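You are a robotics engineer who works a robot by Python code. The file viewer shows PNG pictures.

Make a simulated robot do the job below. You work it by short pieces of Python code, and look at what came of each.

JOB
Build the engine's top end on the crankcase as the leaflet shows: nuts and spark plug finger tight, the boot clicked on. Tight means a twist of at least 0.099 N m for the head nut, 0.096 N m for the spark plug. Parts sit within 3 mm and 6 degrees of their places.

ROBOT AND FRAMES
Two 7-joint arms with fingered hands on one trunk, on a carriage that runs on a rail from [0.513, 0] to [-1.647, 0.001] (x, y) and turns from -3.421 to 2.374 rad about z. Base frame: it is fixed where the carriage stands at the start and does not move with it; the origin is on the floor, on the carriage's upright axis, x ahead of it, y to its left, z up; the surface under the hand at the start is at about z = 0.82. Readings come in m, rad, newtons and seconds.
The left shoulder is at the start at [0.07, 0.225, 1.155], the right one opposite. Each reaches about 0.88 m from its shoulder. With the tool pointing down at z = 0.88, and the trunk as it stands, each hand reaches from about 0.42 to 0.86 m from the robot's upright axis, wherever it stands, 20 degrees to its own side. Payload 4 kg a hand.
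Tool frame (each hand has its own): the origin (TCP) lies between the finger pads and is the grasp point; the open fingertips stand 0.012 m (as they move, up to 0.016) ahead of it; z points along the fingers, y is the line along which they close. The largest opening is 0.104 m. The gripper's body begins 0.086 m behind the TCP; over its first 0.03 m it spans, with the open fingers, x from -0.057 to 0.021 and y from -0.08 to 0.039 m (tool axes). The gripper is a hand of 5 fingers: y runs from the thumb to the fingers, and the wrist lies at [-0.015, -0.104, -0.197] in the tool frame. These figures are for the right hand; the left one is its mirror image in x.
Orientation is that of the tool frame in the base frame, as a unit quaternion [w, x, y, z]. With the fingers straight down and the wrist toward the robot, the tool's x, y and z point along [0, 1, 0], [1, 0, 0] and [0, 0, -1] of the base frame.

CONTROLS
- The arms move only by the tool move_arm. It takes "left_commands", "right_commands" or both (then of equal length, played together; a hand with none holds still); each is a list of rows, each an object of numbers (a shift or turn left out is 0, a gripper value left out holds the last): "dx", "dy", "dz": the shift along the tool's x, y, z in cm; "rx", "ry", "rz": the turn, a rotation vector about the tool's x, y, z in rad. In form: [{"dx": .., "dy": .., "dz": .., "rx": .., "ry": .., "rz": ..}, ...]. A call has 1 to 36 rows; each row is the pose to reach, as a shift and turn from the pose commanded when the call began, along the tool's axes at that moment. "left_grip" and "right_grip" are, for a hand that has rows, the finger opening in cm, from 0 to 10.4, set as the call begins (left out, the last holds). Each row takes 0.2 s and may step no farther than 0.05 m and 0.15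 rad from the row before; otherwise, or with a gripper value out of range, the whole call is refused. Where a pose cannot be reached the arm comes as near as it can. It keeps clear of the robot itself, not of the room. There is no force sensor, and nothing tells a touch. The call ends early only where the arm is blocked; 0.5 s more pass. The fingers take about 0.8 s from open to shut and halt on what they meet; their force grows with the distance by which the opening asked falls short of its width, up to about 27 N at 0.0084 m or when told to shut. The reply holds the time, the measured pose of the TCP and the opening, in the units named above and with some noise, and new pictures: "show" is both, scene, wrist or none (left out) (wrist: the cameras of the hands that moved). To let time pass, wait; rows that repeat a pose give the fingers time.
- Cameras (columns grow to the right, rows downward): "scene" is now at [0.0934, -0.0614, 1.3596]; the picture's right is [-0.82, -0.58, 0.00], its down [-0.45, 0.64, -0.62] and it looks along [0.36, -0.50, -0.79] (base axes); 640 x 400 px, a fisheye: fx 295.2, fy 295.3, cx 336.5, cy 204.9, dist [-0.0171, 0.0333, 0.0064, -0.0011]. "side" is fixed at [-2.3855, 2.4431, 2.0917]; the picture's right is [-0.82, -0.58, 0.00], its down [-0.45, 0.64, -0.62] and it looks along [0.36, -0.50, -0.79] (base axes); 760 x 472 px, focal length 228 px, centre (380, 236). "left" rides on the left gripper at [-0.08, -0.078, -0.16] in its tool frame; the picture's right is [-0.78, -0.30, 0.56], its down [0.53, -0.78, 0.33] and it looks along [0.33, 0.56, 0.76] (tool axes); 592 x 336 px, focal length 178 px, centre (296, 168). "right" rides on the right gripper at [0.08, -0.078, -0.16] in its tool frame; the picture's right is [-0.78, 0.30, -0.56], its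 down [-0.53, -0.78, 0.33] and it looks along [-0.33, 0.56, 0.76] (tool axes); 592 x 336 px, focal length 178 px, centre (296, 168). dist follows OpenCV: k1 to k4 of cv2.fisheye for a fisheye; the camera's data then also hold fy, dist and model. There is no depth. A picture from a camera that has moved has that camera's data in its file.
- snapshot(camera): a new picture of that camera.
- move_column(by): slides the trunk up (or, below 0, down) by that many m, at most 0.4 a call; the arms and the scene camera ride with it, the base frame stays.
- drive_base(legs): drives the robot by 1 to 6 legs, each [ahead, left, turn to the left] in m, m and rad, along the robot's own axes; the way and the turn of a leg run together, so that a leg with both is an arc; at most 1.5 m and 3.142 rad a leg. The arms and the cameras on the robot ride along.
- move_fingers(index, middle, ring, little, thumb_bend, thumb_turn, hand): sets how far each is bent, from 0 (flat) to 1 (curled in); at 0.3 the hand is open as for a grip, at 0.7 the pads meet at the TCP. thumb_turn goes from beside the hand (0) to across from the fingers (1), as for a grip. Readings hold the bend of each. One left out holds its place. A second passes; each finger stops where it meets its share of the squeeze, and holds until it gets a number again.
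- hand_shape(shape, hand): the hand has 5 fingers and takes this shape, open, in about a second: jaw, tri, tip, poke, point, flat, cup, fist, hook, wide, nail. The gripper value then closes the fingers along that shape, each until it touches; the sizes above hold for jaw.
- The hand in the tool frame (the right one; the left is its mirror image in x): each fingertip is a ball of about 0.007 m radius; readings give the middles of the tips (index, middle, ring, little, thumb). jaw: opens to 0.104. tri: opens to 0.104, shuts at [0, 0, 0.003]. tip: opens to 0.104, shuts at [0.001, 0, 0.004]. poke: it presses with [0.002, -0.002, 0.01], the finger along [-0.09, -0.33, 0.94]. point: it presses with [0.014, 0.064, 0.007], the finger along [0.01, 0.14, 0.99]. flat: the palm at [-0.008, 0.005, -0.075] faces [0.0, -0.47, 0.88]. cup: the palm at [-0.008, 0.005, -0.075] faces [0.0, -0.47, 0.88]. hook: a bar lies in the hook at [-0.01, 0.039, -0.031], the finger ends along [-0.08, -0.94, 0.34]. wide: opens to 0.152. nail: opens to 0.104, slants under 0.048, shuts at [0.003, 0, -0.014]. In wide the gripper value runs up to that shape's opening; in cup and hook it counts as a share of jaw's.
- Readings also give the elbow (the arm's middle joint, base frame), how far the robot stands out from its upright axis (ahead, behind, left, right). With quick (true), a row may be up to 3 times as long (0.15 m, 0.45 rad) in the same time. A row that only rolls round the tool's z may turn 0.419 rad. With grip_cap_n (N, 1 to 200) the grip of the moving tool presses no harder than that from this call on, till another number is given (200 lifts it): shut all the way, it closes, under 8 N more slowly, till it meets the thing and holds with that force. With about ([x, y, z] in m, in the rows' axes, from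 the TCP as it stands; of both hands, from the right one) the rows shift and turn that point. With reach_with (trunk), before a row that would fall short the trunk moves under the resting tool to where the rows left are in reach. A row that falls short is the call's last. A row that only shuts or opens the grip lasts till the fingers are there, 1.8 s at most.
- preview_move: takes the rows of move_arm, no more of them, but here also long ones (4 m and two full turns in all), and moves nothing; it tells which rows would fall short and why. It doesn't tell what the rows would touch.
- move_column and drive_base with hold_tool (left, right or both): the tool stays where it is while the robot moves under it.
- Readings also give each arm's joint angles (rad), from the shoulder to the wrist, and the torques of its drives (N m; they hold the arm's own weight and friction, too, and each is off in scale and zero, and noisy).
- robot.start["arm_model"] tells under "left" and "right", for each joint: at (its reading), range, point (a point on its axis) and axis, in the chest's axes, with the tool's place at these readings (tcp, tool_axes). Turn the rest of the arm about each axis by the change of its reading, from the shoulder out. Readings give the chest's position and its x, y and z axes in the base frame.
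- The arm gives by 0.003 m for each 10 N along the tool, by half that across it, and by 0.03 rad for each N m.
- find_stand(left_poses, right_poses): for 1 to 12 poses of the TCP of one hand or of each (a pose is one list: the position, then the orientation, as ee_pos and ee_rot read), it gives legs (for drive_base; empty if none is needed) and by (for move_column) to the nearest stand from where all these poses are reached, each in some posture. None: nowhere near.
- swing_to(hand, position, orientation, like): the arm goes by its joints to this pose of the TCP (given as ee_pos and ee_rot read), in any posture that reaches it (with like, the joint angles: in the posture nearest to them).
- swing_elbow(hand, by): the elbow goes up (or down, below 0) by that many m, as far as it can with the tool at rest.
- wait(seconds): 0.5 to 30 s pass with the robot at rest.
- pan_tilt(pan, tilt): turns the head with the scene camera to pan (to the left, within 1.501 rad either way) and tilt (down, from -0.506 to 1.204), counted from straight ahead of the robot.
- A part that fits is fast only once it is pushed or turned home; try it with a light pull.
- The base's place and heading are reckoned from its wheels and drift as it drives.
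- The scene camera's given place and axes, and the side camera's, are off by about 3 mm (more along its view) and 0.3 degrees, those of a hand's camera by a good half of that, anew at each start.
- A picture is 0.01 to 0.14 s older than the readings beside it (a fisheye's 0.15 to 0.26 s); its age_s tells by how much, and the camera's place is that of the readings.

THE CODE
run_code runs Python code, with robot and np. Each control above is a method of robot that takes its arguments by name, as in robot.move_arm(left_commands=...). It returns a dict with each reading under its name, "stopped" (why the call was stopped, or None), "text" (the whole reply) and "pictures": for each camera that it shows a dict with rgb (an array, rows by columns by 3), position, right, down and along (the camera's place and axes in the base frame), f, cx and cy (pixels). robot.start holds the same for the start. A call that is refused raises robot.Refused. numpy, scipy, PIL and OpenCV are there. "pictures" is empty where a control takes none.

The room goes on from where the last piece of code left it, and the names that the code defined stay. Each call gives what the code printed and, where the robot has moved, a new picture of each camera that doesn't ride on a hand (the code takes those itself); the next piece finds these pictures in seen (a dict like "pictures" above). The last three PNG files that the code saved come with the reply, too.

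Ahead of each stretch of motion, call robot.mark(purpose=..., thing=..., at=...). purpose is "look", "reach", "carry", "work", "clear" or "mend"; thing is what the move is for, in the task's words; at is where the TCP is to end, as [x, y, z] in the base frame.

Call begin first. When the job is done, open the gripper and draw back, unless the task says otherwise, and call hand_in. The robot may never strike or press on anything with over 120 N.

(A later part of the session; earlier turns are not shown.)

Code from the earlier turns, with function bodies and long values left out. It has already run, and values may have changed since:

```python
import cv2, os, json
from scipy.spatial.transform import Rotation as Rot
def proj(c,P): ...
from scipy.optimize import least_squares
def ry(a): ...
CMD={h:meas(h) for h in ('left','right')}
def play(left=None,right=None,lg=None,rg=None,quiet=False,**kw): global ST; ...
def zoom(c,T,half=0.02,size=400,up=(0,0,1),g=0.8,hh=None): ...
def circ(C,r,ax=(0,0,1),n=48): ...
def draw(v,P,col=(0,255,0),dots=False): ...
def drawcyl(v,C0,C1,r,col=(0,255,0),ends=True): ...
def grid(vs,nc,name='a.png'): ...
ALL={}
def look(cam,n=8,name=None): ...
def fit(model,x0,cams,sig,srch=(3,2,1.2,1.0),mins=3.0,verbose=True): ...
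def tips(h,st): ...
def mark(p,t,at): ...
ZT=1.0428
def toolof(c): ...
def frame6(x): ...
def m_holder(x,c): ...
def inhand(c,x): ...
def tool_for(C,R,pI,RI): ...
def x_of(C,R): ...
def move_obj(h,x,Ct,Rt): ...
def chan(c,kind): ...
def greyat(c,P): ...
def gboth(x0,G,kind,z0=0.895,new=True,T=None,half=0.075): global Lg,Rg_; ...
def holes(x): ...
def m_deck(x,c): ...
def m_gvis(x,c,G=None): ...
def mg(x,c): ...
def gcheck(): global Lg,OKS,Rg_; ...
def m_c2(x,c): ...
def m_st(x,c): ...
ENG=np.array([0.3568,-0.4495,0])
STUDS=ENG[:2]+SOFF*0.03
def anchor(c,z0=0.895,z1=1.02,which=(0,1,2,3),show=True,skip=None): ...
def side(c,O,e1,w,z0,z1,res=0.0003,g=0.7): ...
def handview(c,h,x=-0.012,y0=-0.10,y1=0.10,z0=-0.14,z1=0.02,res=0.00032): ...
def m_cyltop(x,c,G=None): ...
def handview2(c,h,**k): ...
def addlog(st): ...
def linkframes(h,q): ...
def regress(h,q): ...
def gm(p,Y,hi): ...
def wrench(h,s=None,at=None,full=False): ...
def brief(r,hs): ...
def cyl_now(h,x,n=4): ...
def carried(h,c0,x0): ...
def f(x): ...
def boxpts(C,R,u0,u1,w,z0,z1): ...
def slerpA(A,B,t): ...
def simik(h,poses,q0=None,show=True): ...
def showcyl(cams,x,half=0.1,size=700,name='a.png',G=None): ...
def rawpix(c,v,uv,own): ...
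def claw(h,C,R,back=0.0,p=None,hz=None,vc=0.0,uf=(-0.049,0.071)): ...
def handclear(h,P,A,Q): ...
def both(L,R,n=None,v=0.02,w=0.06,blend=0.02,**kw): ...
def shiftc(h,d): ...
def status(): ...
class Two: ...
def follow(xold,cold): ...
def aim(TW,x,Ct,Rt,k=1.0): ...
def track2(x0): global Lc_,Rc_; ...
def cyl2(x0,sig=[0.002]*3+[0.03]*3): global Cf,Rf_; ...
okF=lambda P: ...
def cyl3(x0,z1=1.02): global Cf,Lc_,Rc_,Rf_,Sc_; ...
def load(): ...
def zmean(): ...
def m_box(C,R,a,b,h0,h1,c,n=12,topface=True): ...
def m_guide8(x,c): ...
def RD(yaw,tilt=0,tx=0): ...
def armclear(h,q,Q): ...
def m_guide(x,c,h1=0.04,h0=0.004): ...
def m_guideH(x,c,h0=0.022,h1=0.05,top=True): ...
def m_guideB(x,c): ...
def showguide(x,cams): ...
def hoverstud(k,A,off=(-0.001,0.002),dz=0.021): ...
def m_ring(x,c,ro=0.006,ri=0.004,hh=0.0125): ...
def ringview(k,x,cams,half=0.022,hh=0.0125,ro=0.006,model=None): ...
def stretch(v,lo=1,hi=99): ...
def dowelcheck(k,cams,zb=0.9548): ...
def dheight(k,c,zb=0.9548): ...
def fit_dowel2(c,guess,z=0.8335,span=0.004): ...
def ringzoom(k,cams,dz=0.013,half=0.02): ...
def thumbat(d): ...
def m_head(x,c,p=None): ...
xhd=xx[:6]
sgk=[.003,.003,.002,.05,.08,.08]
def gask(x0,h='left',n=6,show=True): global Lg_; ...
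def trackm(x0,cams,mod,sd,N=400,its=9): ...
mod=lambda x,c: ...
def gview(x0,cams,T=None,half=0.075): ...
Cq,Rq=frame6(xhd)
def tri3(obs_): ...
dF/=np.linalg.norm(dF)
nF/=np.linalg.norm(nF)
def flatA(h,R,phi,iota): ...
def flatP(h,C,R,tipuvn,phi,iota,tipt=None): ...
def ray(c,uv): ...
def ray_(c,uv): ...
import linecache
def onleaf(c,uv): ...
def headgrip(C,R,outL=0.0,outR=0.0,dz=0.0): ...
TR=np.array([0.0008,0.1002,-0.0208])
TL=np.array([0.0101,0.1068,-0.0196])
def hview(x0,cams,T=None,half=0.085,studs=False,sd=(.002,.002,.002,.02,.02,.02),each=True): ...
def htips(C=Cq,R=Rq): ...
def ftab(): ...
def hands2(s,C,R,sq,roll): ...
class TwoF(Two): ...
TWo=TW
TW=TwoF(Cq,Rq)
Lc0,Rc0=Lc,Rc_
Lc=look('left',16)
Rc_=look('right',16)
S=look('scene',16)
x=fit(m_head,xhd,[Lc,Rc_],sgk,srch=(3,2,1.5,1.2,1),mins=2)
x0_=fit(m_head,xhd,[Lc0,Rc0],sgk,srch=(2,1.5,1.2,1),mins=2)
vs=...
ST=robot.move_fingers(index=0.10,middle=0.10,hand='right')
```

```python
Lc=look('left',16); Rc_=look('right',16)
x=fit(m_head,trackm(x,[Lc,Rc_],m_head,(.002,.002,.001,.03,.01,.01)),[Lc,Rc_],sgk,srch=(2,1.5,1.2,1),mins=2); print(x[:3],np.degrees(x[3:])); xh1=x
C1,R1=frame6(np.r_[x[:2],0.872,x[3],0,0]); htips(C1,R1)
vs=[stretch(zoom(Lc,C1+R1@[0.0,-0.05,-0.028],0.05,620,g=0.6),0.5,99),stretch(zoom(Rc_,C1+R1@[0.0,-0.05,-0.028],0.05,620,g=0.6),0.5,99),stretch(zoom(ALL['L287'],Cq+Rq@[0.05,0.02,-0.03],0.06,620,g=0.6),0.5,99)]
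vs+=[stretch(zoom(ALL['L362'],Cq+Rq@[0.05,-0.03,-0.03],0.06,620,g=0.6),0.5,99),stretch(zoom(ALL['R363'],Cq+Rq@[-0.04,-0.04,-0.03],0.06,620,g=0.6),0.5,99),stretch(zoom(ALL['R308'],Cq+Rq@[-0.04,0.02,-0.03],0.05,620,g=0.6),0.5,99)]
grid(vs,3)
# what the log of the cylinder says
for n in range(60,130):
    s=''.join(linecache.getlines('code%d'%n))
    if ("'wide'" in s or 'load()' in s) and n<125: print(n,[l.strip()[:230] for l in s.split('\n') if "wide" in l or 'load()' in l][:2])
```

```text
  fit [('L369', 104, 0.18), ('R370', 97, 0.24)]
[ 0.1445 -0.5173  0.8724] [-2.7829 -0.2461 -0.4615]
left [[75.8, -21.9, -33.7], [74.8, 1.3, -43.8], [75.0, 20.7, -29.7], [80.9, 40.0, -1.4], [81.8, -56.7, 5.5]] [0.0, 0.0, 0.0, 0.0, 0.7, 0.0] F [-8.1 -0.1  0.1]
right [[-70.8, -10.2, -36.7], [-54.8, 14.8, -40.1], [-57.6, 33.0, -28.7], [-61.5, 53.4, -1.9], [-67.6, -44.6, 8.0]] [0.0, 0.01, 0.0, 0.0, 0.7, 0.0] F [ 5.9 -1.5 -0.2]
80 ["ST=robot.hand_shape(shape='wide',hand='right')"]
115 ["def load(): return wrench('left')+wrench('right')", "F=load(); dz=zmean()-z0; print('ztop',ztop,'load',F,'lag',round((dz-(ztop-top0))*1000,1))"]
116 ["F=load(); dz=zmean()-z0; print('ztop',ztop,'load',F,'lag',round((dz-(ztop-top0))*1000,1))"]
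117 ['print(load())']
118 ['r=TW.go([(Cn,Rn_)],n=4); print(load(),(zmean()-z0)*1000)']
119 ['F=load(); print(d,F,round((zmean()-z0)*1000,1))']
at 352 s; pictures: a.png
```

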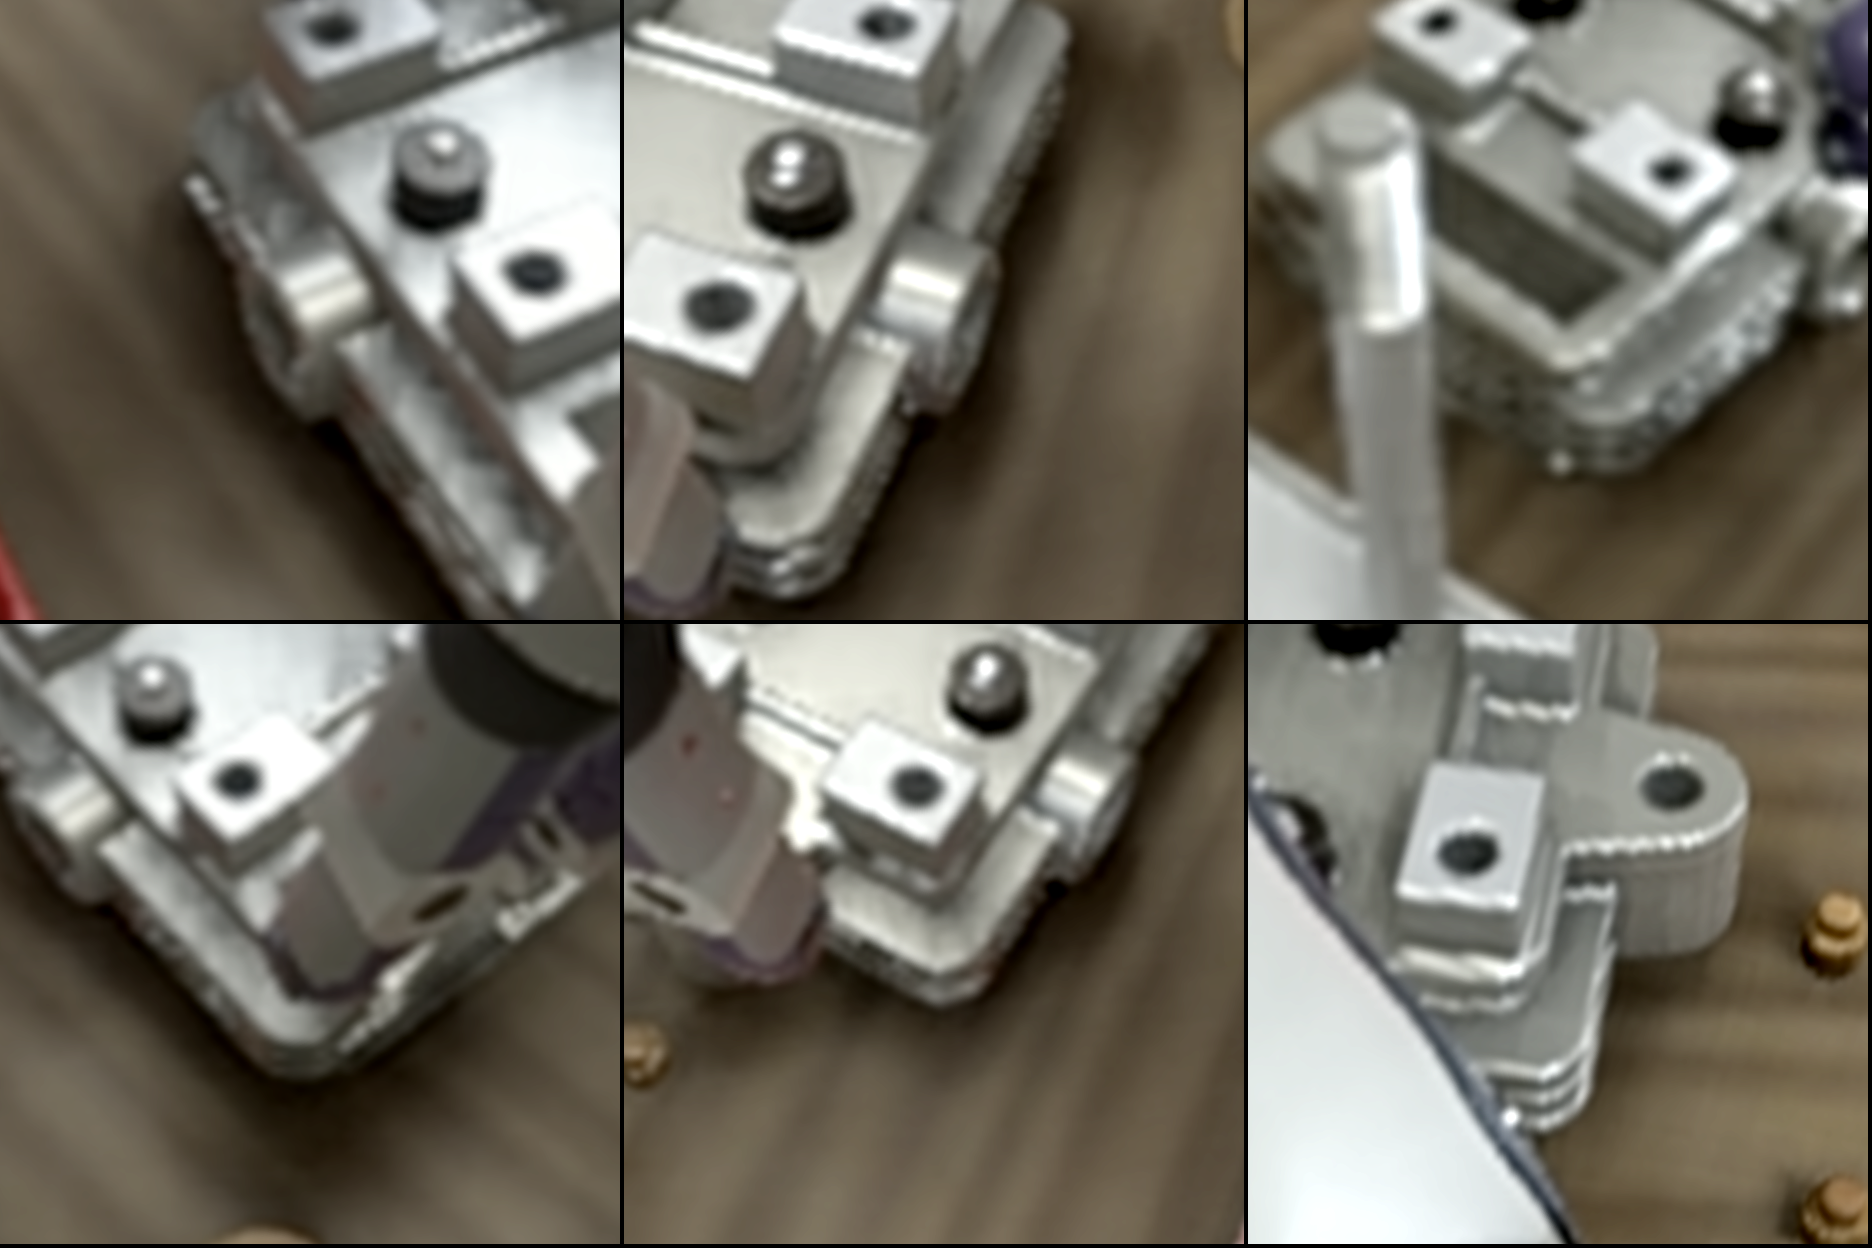

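```python
for k,c in ALL.items():
    st=c.get('st')
    if st and 140<st['t']<262 and k[0]=='R':
        try:
            T=np.array(st['right_fingertips'])*1000
            print(k,st['t'],st.get('right_shape'),np.round(st['right_ee_pos'],3),'gap',st['right_finger_gap'],'F',wrench('right',st).round(1),wrench('left',st).round(1),'y',T[:,1].round(0),'z',T[:,2].round(0))
        except Exception as e: print(k,e)
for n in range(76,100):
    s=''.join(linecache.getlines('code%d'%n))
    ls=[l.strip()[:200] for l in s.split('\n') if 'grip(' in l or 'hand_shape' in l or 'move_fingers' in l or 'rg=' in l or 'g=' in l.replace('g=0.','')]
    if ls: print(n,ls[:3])
```

```text
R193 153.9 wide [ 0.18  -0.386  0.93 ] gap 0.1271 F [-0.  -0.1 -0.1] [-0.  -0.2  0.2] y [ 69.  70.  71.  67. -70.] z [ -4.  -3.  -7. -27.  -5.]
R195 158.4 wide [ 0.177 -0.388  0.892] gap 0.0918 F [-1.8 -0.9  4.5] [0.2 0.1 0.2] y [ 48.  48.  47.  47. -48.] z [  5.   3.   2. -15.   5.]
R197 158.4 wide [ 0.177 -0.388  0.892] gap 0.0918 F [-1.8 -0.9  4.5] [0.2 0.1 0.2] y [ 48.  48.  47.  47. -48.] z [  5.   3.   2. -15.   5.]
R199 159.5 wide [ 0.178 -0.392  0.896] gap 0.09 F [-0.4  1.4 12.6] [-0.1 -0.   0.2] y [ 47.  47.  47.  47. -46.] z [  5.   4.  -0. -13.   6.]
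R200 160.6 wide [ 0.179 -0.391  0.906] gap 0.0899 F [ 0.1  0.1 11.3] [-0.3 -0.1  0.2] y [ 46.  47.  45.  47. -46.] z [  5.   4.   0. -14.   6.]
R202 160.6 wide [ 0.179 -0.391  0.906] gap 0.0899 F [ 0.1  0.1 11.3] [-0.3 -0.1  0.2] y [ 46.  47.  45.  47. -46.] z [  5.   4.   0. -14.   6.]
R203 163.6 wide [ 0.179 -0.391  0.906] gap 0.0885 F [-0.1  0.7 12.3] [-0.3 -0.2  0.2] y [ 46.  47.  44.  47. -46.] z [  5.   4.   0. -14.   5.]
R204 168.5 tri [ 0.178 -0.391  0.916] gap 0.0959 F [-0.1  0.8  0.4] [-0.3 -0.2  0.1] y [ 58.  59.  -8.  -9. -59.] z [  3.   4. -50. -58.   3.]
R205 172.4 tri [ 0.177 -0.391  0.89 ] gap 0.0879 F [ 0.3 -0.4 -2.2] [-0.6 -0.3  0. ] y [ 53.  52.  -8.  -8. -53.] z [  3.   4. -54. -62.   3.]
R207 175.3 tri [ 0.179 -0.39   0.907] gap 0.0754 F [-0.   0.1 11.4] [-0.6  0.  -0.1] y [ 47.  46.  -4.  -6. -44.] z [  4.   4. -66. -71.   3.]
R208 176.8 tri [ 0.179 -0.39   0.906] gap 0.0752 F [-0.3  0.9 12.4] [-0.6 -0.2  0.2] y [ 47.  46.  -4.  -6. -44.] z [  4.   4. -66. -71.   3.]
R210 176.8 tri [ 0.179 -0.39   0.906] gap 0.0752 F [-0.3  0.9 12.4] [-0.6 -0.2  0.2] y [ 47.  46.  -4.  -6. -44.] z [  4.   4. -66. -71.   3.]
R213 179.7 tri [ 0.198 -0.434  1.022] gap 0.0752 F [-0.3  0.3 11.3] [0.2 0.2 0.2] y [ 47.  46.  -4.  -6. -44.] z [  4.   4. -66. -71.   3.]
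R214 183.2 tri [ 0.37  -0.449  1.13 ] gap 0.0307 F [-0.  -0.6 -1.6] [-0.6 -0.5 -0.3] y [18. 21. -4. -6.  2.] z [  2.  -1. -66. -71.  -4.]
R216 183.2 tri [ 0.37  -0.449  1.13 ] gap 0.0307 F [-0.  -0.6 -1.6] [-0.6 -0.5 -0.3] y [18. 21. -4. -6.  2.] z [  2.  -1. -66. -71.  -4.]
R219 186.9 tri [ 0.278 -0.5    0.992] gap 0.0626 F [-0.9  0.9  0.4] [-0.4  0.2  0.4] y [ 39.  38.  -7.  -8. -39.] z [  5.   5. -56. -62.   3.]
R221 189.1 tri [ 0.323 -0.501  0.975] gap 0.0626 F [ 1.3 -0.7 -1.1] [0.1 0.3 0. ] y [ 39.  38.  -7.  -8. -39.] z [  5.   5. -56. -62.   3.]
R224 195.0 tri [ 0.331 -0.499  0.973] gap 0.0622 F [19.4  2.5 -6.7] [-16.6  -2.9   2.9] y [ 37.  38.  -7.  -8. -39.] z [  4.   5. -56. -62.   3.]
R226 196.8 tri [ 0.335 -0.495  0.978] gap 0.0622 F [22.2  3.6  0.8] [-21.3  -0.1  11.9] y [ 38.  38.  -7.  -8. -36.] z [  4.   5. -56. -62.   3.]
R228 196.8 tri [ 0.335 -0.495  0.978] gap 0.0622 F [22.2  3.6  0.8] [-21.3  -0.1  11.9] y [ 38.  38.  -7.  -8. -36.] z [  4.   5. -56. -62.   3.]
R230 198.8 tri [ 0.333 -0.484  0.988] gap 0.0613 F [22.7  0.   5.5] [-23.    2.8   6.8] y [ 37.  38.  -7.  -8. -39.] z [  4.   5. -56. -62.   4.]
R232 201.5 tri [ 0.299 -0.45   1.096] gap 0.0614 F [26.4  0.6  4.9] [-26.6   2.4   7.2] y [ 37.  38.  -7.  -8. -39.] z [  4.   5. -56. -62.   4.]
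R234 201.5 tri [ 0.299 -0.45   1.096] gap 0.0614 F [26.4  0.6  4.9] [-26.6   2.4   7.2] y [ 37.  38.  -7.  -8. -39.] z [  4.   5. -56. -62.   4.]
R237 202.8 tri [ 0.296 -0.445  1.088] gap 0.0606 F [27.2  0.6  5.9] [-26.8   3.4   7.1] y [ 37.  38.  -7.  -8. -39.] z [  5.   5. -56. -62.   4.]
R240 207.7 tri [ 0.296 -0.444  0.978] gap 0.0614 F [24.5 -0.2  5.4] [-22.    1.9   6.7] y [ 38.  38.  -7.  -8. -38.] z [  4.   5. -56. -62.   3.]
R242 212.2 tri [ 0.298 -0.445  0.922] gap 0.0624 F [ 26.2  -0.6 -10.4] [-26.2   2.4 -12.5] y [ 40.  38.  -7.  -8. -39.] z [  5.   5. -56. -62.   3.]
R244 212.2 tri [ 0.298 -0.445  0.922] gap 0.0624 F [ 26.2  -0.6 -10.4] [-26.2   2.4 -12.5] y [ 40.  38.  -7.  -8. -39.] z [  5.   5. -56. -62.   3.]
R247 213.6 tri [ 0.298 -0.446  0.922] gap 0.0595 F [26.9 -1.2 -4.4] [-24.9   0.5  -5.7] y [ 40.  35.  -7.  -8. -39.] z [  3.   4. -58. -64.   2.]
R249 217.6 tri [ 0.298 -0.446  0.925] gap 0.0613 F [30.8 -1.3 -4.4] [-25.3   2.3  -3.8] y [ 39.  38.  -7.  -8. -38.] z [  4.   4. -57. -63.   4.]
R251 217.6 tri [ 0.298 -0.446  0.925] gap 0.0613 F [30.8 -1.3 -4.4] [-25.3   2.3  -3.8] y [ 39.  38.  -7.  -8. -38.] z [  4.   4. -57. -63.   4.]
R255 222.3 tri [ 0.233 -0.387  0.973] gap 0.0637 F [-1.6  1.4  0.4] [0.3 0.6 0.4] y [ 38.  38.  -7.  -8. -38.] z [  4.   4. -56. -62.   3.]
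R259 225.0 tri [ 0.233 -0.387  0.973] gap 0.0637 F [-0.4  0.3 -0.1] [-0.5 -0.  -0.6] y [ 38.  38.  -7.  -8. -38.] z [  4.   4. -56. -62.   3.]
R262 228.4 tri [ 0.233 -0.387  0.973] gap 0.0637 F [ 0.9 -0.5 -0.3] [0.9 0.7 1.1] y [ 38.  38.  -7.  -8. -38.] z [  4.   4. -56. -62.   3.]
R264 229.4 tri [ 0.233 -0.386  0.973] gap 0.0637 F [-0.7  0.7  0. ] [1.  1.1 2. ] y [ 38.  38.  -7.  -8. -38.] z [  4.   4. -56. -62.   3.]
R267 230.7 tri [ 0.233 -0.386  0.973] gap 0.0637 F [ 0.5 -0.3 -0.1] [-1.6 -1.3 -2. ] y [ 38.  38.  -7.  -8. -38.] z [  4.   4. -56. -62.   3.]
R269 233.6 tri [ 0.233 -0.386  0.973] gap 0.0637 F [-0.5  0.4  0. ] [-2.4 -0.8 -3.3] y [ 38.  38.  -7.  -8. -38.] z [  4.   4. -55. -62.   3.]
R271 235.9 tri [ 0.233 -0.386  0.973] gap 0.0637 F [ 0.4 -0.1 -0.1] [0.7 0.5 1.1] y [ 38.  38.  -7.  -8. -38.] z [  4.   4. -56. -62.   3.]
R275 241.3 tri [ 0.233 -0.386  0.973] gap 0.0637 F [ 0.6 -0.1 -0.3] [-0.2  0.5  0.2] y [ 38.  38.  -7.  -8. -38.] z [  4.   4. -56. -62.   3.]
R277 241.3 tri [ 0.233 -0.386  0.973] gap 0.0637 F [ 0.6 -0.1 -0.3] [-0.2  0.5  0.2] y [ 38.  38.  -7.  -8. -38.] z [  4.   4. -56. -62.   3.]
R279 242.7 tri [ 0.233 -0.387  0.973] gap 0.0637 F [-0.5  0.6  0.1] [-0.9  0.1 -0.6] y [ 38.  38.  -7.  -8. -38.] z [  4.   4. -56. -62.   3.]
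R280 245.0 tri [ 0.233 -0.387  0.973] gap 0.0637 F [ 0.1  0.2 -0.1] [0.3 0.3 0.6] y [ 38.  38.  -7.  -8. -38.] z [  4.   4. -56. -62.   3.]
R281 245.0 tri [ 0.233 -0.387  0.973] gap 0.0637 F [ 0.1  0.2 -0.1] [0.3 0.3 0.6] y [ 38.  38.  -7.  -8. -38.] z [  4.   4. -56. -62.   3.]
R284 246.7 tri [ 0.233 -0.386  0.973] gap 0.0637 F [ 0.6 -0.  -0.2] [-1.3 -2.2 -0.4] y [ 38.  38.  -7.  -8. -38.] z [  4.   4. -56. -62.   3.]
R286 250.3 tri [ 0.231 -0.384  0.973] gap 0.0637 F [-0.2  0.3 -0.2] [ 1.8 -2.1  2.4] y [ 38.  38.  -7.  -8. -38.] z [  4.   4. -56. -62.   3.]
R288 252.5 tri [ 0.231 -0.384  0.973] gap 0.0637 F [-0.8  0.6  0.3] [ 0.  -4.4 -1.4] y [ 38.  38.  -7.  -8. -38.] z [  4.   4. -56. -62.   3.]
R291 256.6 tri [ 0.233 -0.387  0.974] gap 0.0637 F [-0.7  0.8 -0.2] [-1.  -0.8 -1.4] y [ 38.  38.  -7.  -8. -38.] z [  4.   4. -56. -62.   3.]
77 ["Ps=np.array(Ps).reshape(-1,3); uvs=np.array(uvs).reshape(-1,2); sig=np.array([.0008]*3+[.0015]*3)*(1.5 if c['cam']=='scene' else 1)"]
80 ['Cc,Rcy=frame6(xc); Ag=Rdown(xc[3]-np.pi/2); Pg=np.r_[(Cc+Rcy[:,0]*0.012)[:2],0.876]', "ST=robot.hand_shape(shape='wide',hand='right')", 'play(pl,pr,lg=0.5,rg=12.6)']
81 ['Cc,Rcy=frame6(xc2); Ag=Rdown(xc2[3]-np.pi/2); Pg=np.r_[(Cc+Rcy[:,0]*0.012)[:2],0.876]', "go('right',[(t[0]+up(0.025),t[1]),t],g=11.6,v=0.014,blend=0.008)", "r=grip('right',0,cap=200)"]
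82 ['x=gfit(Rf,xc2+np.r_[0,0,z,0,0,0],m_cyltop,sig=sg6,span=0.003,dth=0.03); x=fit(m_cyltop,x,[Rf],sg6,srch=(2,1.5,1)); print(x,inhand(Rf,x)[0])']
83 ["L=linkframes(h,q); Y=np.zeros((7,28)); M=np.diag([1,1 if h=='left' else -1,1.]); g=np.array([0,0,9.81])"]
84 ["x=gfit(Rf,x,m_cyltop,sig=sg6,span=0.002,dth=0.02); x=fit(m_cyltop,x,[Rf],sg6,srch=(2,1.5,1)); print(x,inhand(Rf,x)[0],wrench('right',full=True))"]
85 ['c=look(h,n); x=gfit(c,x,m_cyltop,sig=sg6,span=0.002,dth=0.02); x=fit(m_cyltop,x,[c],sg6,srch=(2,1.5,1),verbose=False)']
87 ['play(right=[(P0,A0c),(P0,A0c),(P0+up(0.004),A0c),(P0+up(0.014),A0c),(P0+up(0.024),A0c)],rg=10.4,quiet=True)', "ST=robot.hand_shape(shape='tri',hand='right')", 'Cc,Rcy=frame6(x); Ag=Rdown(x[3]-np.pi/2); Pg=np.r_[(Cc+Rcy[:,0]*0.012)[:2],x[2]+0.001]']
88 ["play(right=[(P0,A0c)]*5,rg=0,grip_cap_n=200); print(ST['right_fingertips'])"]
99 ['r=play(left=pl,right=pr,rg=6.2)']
at 352 s; pictures: none, as the robot has not moved
```

```python
ST=robot.move_fingers(index=0.3,middle=0.3,ring=0.3,hand='right'); htips(C1,R1); ftab()
```

```text
left [[76.3, -23.0, -35.6], [77.0, 1.6, -43.5], [79.4, 22.3, -29.4], [81.7, 39.7, -1.5], [82.2, -57.0, 5.6]] [0.0, 0.0, 0.0, 0.0, 0.7, 0.0] F [-9.2  1.2  0.3]
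right [[-70.1, -9.2, -38.0], [-54.6, 17.3, -40.5], [-43.7, 29.8, -22.2], [-66.6, 54.8, -3.8], [-72.0, -43.3, 5.7]] [0.0, 0.03, 0.14, 0.0, 0.7, 0.0] F [10.7 -4.1  3.7]
left n [ 1.3 -0.3 -0.4  1.6  0.9] F [-7.5  1.5 -0.1] tq [2.19, 0.63, -0.06]
right n [-5.3  8.7 21.6  0.7  0.4] F [ 9.1 -2.9  3. ] tq [2.92, 1.48, 0.07]
at 353 s; pictures: scene, side
```

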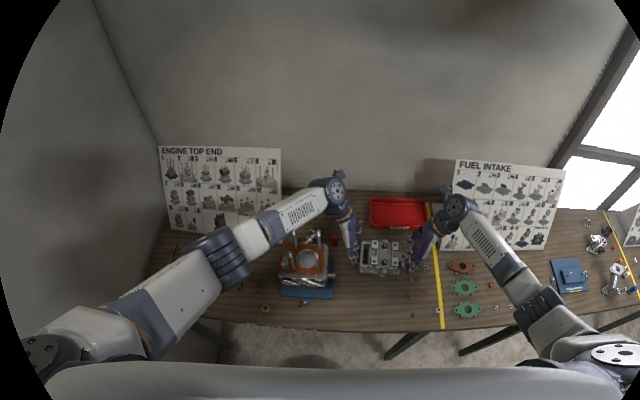

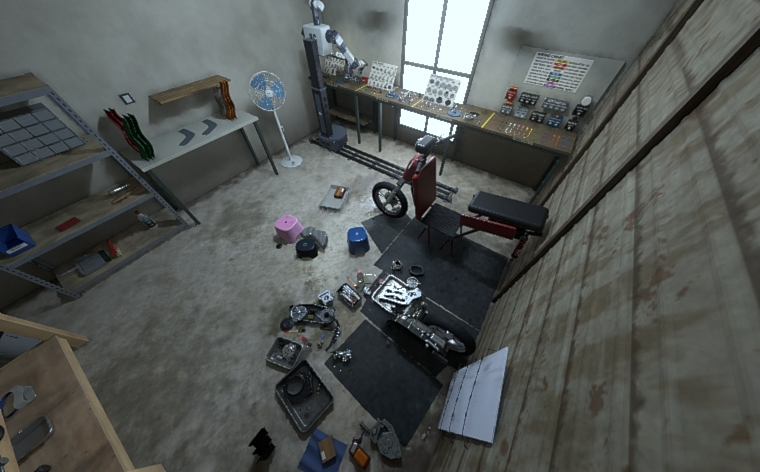

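```python
Lc=look('left',8); Rc_=look('right',8); xh2=fit(m_head,trackm(xh1,[Lc,Rc_],m_head,(.002,.002,.001,.03,.01,.01)),[Lc,Rc_],sgk,srch=(2,1.5,1.2,1),mins=2); print(xh2[:3],np.degrees(xh2[3:]))
mark('carry','cylinder head',CMD['right'][0]+[0,0,0.016])
r=TW.go([(Cq+[0,0,0.016],Rq)],sq=0.020,roll=3.0,n=4,sqn=2); ftab()
def headnow(x0,sd=(.002,.002,.004,.03,.04,.04),n=6,show=True):
    global Lc,Rc_
    Lc=look('left',n); Rc_=look('right',n)
    x=fit(m_head,trackm(x0,[Lc,Rc_],m_head,sd),[Lc,Rc_],sgk,srch=(2,1.5,1.2,1),mins=2); print('t',ST['t'],x[:3],np.degrees(x[3:]).round(1)); C,R=frame6(x); htips(C,R)
    if show:
        vs=[zoom(c,C+[0,0,-0.015],0.09,700,g=0.6) for c in (Lc,Rc_)]
        for v,c in zip(vs,(Lc,Rc_)): draw(v,m_head(x,c)[0],dots=True)
        grid(vs,2)
    return x
xh3=headnow(xh2+[0,0,0.007,0,0,0])
```

```text
fit [('L371', 90, 0.27), ('R372', 92, 0.34)]
[ 0.145  -0.52    0.8719] [-2.4601 -0.0608 -1.8015]
t 354.3 stopped: None
  left [ 0.1656 -0.54    0.9345] err [ 6.2  0.6 -4. ] [-0.5 -1.7 -0.5] gap 0.0961 F [-12.6   1.3   5.1] q [0.81, 0.02, -1.11, 0.78, 1.38, -1.14, 1.97]
  right [ 0.1365 -0.528   0.9372] err [-5.4 -1.  -3.7] [0.3 1.3 0.3] gap 0.0408 F [11.9 -2.8  4.8] q [0.45, 0.55, -0.62, 1.26, 1.33, -1.31, 1.9]
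rows 4
left n [ 0.5 -0.2 -0.4  1.6  0.9] F [-11.    1.8   4.4] tq [3.43, 1.12, -0.06]
right n [-4.7  6.  23.9  0.7  0.4] F [10.3 -2.   3.8] tq [3.26, 1.33, 0.02]
  fit [('L373', 84, 0.24), ('R374', 93, 0.44)]
t 354.3 [ 0.1481 -0.5256  0.8858] [-5.8  1.5 -1.5]
left [[73.5, -11.3, -36.2], [71.7, 11.1, -45.2], [73.5, 32.8, -32.8], [75.9, 51.4, -5.7], [81.8, -44.9, 4.8]] [0.0, 0.0, 0.0, 0.0, 0.7, 0.0] F [-12.6   1.3   5.1]
right [[-71.8, -5.3, -32.6], [-60.8, 19.3, -37.3], [-45.8, 31.2, -17.0], [-72.0, 57.5, -1.2], [-72.4, -40.4, 10.8]] [0.0, 0.02, 0.15, 0.0, 0.7, 0.0] F [11.9 -2.8  4.8]
at 354 s; pictures: scene, side, a.png
```

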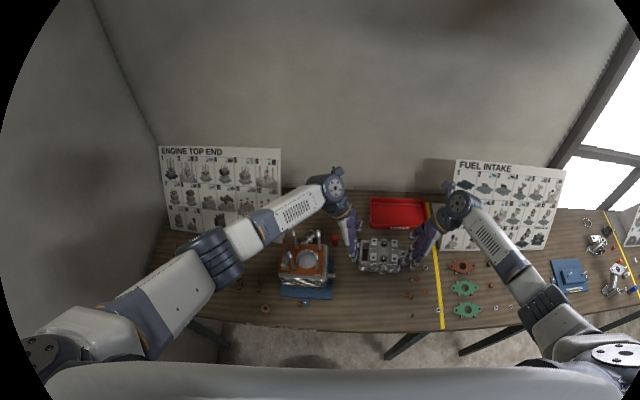

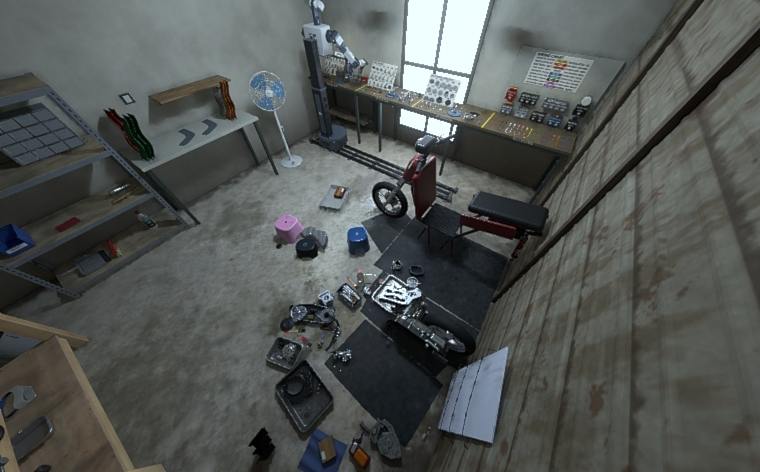

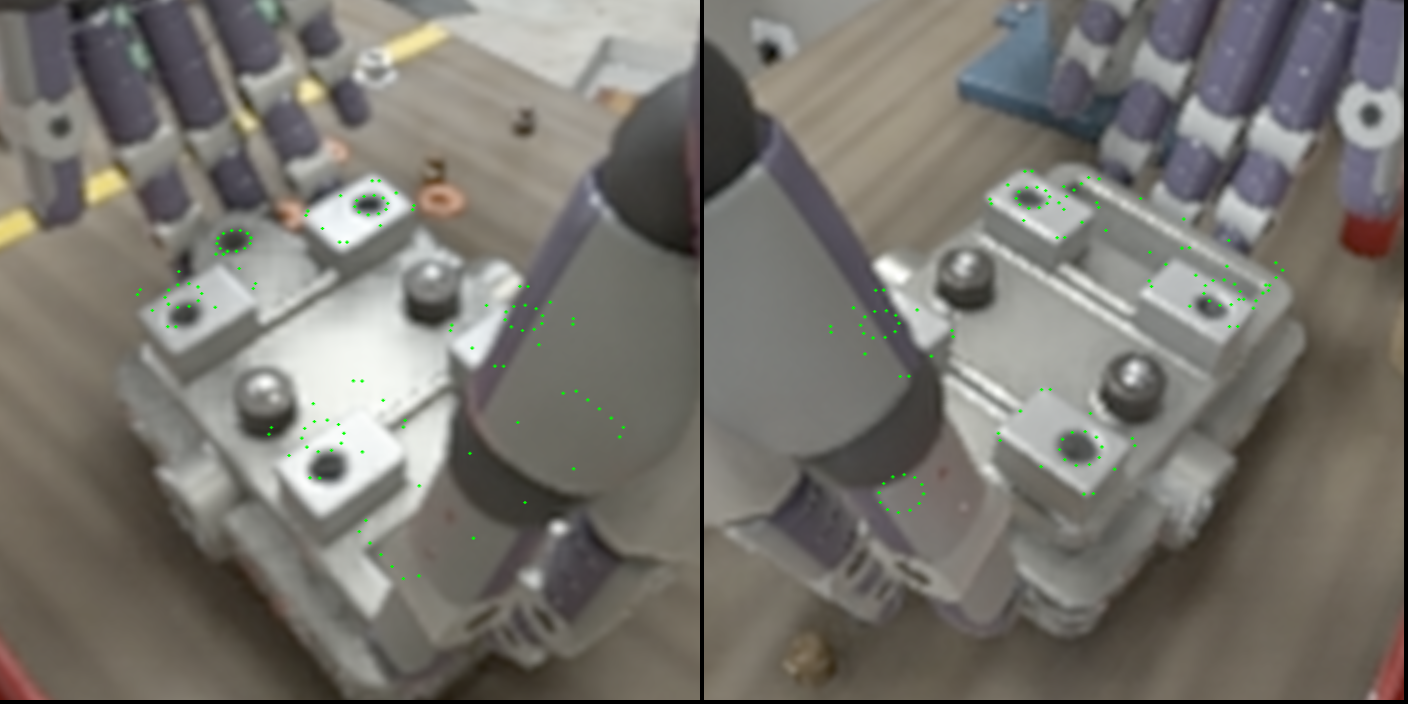

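```python
HPT={'A':[0.03,0.03,0],'B':[0.03,-0.03,0],'C':[-0.03,0.03,0],'D':[-0.03,-0.03,0],'P':[-0.0566,0,-0.0134]}
VIS={'left':'BCDP','right':'ABD'}
print(STUDS-ENG[:2])
def blob(c,X,n,search=0.006):
    """centre of the dark hole near X on the plane with normal n"""
    e1=np.cross([0,1,0],n); e1/=np.linalg.norm(e1); e2=np.cross(n,e1); res=0.0002; N=int((search+0.0085)/res)
    g=(np.arange(-N,N+1)*res); P=X+g[None,:,None]*e1+g[:,None,None]*e2; uv=proj(c,P).astype(np.float32)
    im=cv2.remap(np.asarray(c['rgb'],np.float32).mean(2),uv[...,0],uv[...,1],cv2.INTER_CUBIC)
    k=int(0.008/res); gg=np.arange(-k,k+1)*res; rr=np.hypot(*np.meshgrid(gg,gg)); T=np.clip((rr-0.0045)/0.0015,-1,1).astype(np.float32); M=(rr<0.0072).astype(np.float32)
    sc=cv2.matchTemplate(im,T,cv2.TM_CCOEFF_NORMED,mask=M); sc=np.nan_to_num(sc); i,j=np.unravel_index(sc.argmax(),sc.shape)
    return proj(c,X+g[j+k]*e1+g[i+k]*e2),sc.max()
def headpnp(x0,cams,searches=(0.008,0.003),vis=None,quiet=False):
    x=np.array(x0,float)
    for s in searches:
        C,R=frame6(x); ob=[]
        for c in cams:
            for k in (vis or VIS)[c['cam']]:
                uv,q=blob(c,C+R@HPT[k],R[:,2],s)
                if q>0.6: ob.append((c,uv,np.array(HPT[k]),k,q))
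        def ff(y):
            C,R=frame6(y); return np.r_[np.concatenate([proj(c,C+R@p)-uv for c,uv,p,_,_ in ob])/0.25,(y-x0)/[.02,.02,.02,.2,.2,.2]]
        so=least_squares(ff,x,loss='soft_l1'); x=so.x
    if not quiet: print('  pnp',[(c['cam'][0]+k,round(float(q),2)) for c,_,_,k,q in ob],'res px',(so.fun[:-6]*0.25).round(1))
    return x
def headnow(x0,n=6,show=True,new=True,T=None,studs=False,half=0.09):
    global Lc,Rc_
    if new: Lc=look('left',n); Rc_=look('right',n)
    x=headpnp(x0,[Lc,Rc_]); print('t',ST['t'],x[:3],np.degrees(x[3:]).round(1)); C,R=frame6(x)
    for h in ('left','right'): print('  ',h,((tips(h,ST)[:3]-C)@R*1000).round(0).tolist(),'F',wrench(h,at=TL if h=='left' else TR).round(1))
    if show:
        vs=[zoom(c,C+[0,0,-0.015] if T is None else T,half,700,g=0.6) for c in (Lc,Rc_)]
        for v,c in zip(vs,(Lc,Rc_)):
            draw(v,m_head(x,c)[0],dots=True)
            if studs:
                for p in STUDS: drawcyl(v,[*p,0.965],[*p,ZT],0.004,(255,255,0),ends=False); draw(v,circ([*p,ZT+0.001],0.003,n=12),(255,255,0),True)
        grid(vs,2)
    return x
for a_,b_ in (('L364','R365'),('L369','R370'),('L371','R372')):
    y=headpnp(xh1,[ALL[a_],ALL[b_]]); print(y[:3],np.degrees(y[3:]).round(1))
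xh3=headnow(xh1+[0.002,-0.002,0.008,0,0,0],new=False)
```

```text
[[ 0.03  0.03]
 [ 0.03 -0.03]
 [-0.03  0.03]
 [-0.03 -0.03]]
  pnp [('lB', 0.99), ('lC', 0.91), ('lD', 0.98), ('lP', 0.9), ('rA', 0.93), ('rB', 0.95), ('rD', 0.98)] res px [-0.7  0.6  0.   0.  -0.3  0.3 -0.2  0.1 -0.  -0.1 -0.7 -0.2 -0.7 -1. ]
[ 0.1477 -0.5171  0.8738] [-3.9 -0.1 -0.4]
  pnp [('lB', 1.0), ('lC', 0.95), ('lD', 0.93), ('lP', 0.79), ('rA', 0.96), ('rB', 0.96), ('rD', 0.98)] res px [-0.1  0.1 -0.2 -0.  -0.2 -0.   0.7  0.  -0.   0.  -0.1 -0.1  0.  -0. ]
[ 0.1445 -0.5172  0.8725] [-2.8  0.1 -0.3]
  pnp [('lB', 0.99), ('lC', 0.94), ('lD', 0.96), ('lP', 0.83), ('rA', 0.97), ('rB', 0.96), ('rD', 0.98)] res px [-0.8  1.8 -0.2  0.5 -0.5  0.5 -0.  -0.1 -0.  -0.2 -0.7 -0.3 -0.7 -1.7]
[ 0.1446 -0.5197  0.8724] [-3.3  0.  -1.8]
  pnp [('lB', 0.99), ('lC', 0.98), ('lD', 0.98), ('lP', 0.97), ('rA', 0.96), ('rB', 0.96), ('rD', 0.96)] res px [-1.1  1.5  0.   0.5 -0.6  0.3 -0.3 -0.1 -0.1 -0.5 -0.9 -0.2 -1.5 -1.8]
t 354.3 [ 0.1487 -0.5249  0.8825] [-4.   7.6  1. ]
   left [[74.0, -17.0, -28.0], [74.0, 4.0, -39.0], [75.0, 27.0, -29.0]] F [-11.    1.8   4.4]
   right [[-71.0, -7.0, -32.0], [-59.0, 17.0, -39.0], [-45.0, 30.0, -19.0]] F [10.3 -2.   3.8]
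at 354 s; pictures: a.png
```

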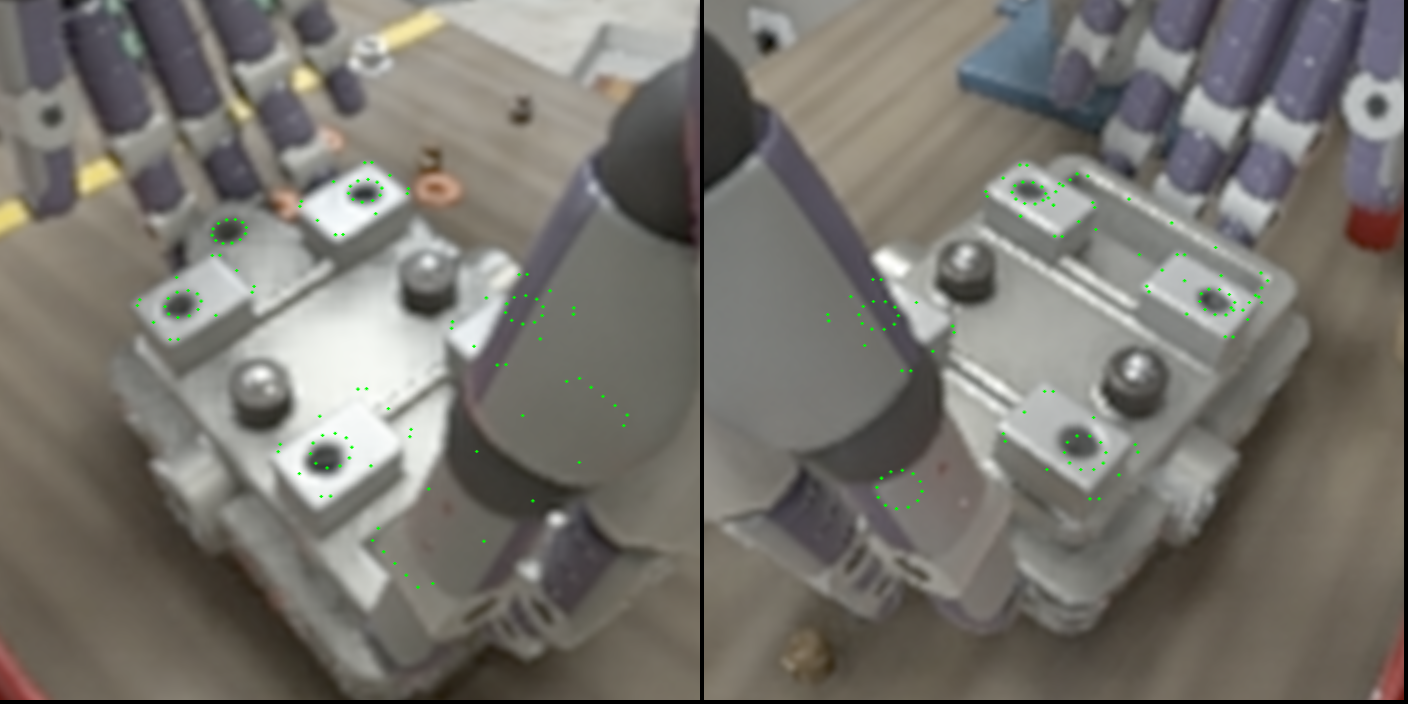

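```python
def headpnp(x0,cams,searches=(0.008,0.003),vis=None,quiet=False,free=0.001):
    """each camera may be off by a little, unless it was anchored"""
    x=np.array(x0,float)
    for s in searches:
        C,R=frame6(x); ob=[]
        for i,c in enumerate(cams):
            for k in (vis or VIS)[c['cam']]:
                uv,q=blob(c,C+R@HPT[k],R[:,2],s)
                if q>0.6: ob.append((i,uv,np.array(HPT[k]),k,q))
        def ff(y):
            C,R=frame6(y[:6]); o=y[6:].reshape(-1,3)
            return np.r_[np.concatenate([proj(cams[i],C+R@p+o[i])-uv for i,uv,p,_,_ in ob])/0.15,(y[:6]-x0)/[.02,.02,.02,.2,.2,.2],y[6:]/free]
        so=least_squares(ff,np.r_[x,np.zeros(3*len(cams))],x_scale=0.001); x=so.x[:6]
    if not quiet: print('  pnp',len(ob),'rms px %.2f'%(np.std(so.fun[:2*len(ob)])*0.15),'cam offsets',(so.x[6:]*1000).round(1))
    return x
L_a,R_a=Lc,Rc_; xa=headnow(xh3,new=False,show=False)
ST=robot.wait(seconds=2.0)
xb=headnow(xa); ftab()
for h,(c0,c1) in (('left',(L_a,Lc)),('right',(R_a,Rc_))):
    p0,R0=inhand(c0,xa); p1,R1_=inhand(c1,xb); A=toolof(c1)[1]; print(h,'slip',(A@(p1-p0)*1000).round(1),np.degrees(A@Rot.from_matrix(R1_@R0.T).as_rotvec()).round(1))
```

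```text
pnp 7 rms px 0.05 cam offsets [-0.5 -1.6 -0.5  0.5  1.6  0.5]
t 354.3 [ 0.1495 -0.5245  0.882 ] [-5.   7.9  2.4]
   left [[74.0, -16.0, -25.0], [74.0, 5.0, -36.0], [75.0, 28.0, -26.0]] F [-11.    1.8   4.4]
   right [[-71.0, -9.0, -34.0], [-59.0, 15.0, -40.0], [-45.0, 29.0, -20.0]] F [10.3 -2.   3.8]
  pnp 7 rms px 0.08 cam offsets [-0.5 -1.3 -0.4  0.5  1.3  0.4]
t 356.3 [ 0.1474 -0.5244  0.8812] [-5.4  6.7  2.7]
   left [[75.0, -16.0, -24.0], [74.0, 7.0, -34.0], [75.0, 29.0, -24.0]] F [-11.1   1.9   5. ]
   right [[-71.0, -9.0, -34.0], [-60.0, 16.0, -40.0], [-46.0, 31.0, -20.0]] F [11.2 -2.   3.1]
left n [2.2 1.4 1.4 1.6 0.9] F [-11.1   1.9   5. ] tq [3.49, 1.16, 0.02]
right n [-6.5  4.2 22.   0.7  0.4] F [11.2 -2.   3.1] tq [3.35, 1.35, 0.02]
left slip [-1.9  0.6 -1. ] [-1.3  0.4 -0.3]
right slip [-1.3  0.9 -0.5] [-1.3  0.3 -0.3]
at 356 s; pictures: scene, side, a.png
```

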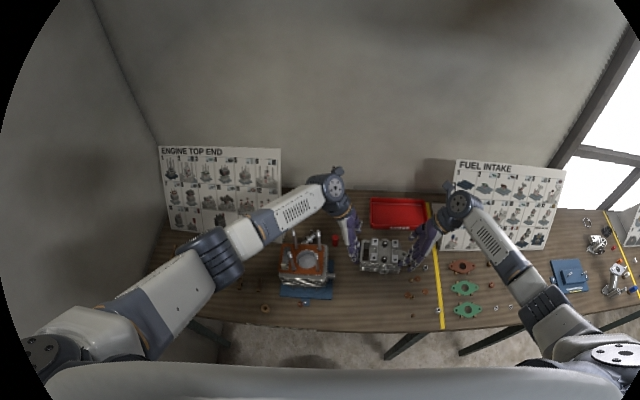

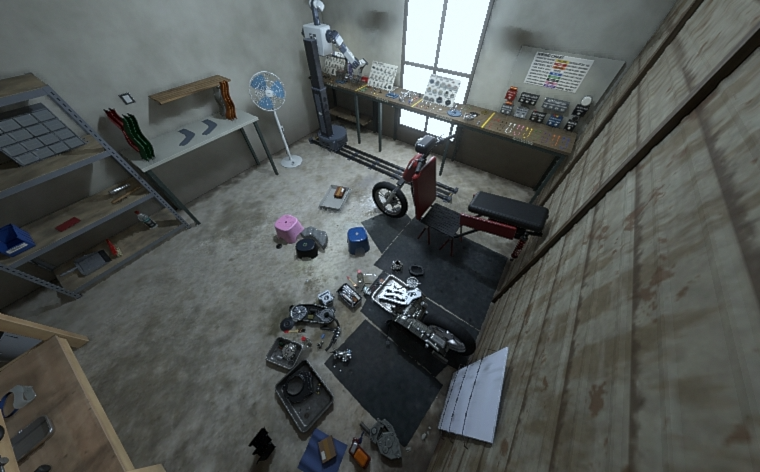

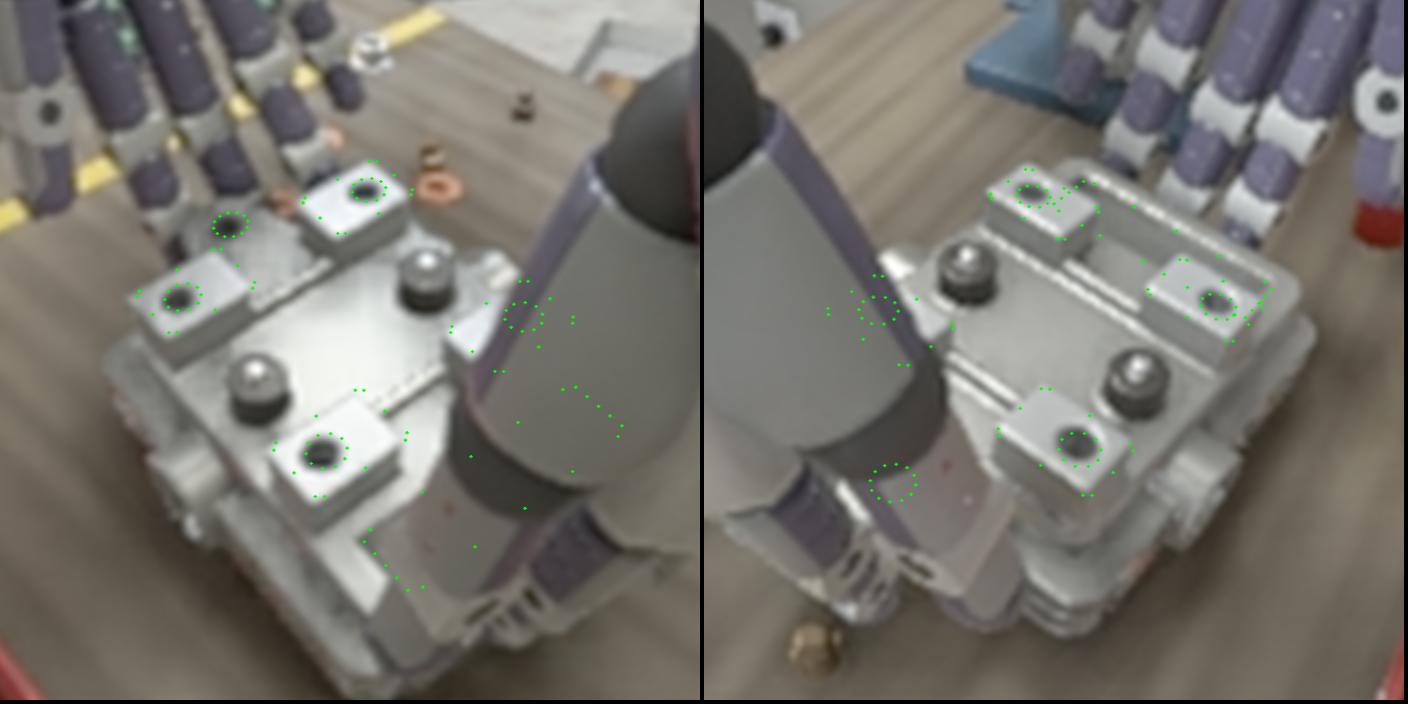

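```python
mark('mend','cylinder head',CMD['right'][0]-[0,0,0.016])
def shiftrel(h,d): p,a=TW.rel[h]; TW.rel[h]=(p+np.array(d),a)
def twgo(C,R,sq=None,roll=None,dl=(0,0,0),dr=(0,0,0),n=4):
    """one straight stretch, with the hands' own shifts blended in"""
    s0=dict(TW.rel); C0,R0=TW.C,TW.R; sq0,ro0=TW.sq,TW.roll; sq=sq0 if sq is None else sq; roll=ro0 if roll is None else roll; L=[];Rr=[]
    for i in range(n):
        t=(i+1)/n
        for h,d in (('left',dl),('right',dr)): TW.rel[h]=(s0[h][0]+t*np.array(d),s0[h][1])
        H=TW.hands(C0+t*(np.array(C)-C0),slerpA(R0,R,t),sq0+t*(sq-sq0),ro0+t*(roll-ro0)); L.append(H['left']); Rr.append(H['right'])
    TW.C,TW.R,TW.sq,TW.roll=np.array(C),R,sq,roll
    return play(left=L,right=Rr)
r=twgo(Cq+[0,0,0.001],Rq,dl=(0,-0.003,-0.001),dr=(0,-0.009,0.0),n=5); ftab()
xc_=headnow(np.r_[xb[:2],0.872,xb[3],0,0]); print(ST['right_fingertips'])
```

```text
t 357.8 stopped: None
  left [ 0.1657 -0.5427  0.9219] err [ 6.5  0.9 -0.6] [-0.2 -2.3 -0.6] gap 0.0963 F [-12.5   0.   -3.2] q [0.83, -0.03, -1.15, 0.67, 1.43, -1.12, 1.91]
  right [ 0.1327 -0.5343  0.9228] err [-8.6  1.7 -3.1] [0.6 1.8 0.3] gap 0.0428 F [15.6 -5.2  1.7] q [0.47, 0.52, -0.63, 1.17, 1.32, -1.3, 1.86]
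left n [ 2.2  2.  -0.2  1.6  0.9] F [-10.1   1.   -4.4] tq [2.34, 1.09, -0.1]
right n [-6.5  6.1 21.7  0.7  0.4] F [12.7 -3.6  0.8] tq [3.32, 1.7, 0.04]
  pnp 7 rms px 0.05 cam offsets [-0.2 -0.7  0.1  0.2  0.7 -0.1]
t 357.8 [ 0.1448 -0.5245  0.8731] [-3.2 -0.2 -0.2]
   left [[76.0, -18.0, -35.0], [75.0, 7.0, -42.0], [80.0, 27.0, -28.0]] F [-10.1   1.   -4.4]
   right [[-74.0, -5.0, -36.0], [-60.0, 15.0, -39.0], [-47.0, 31.0, -20.0]] F [12.7 -3.6  0.8]
[[0.0078, 0.1011, -0.031], [-0.0114, 0.1028, -0.0158], [-0.0304, 0.0824, -0.0091], [-0.0552, 0.0764, -0.0361], [0.0407, 0.0559, -0.0474]]
at 358 s; pictures: scene, side, a.png
```

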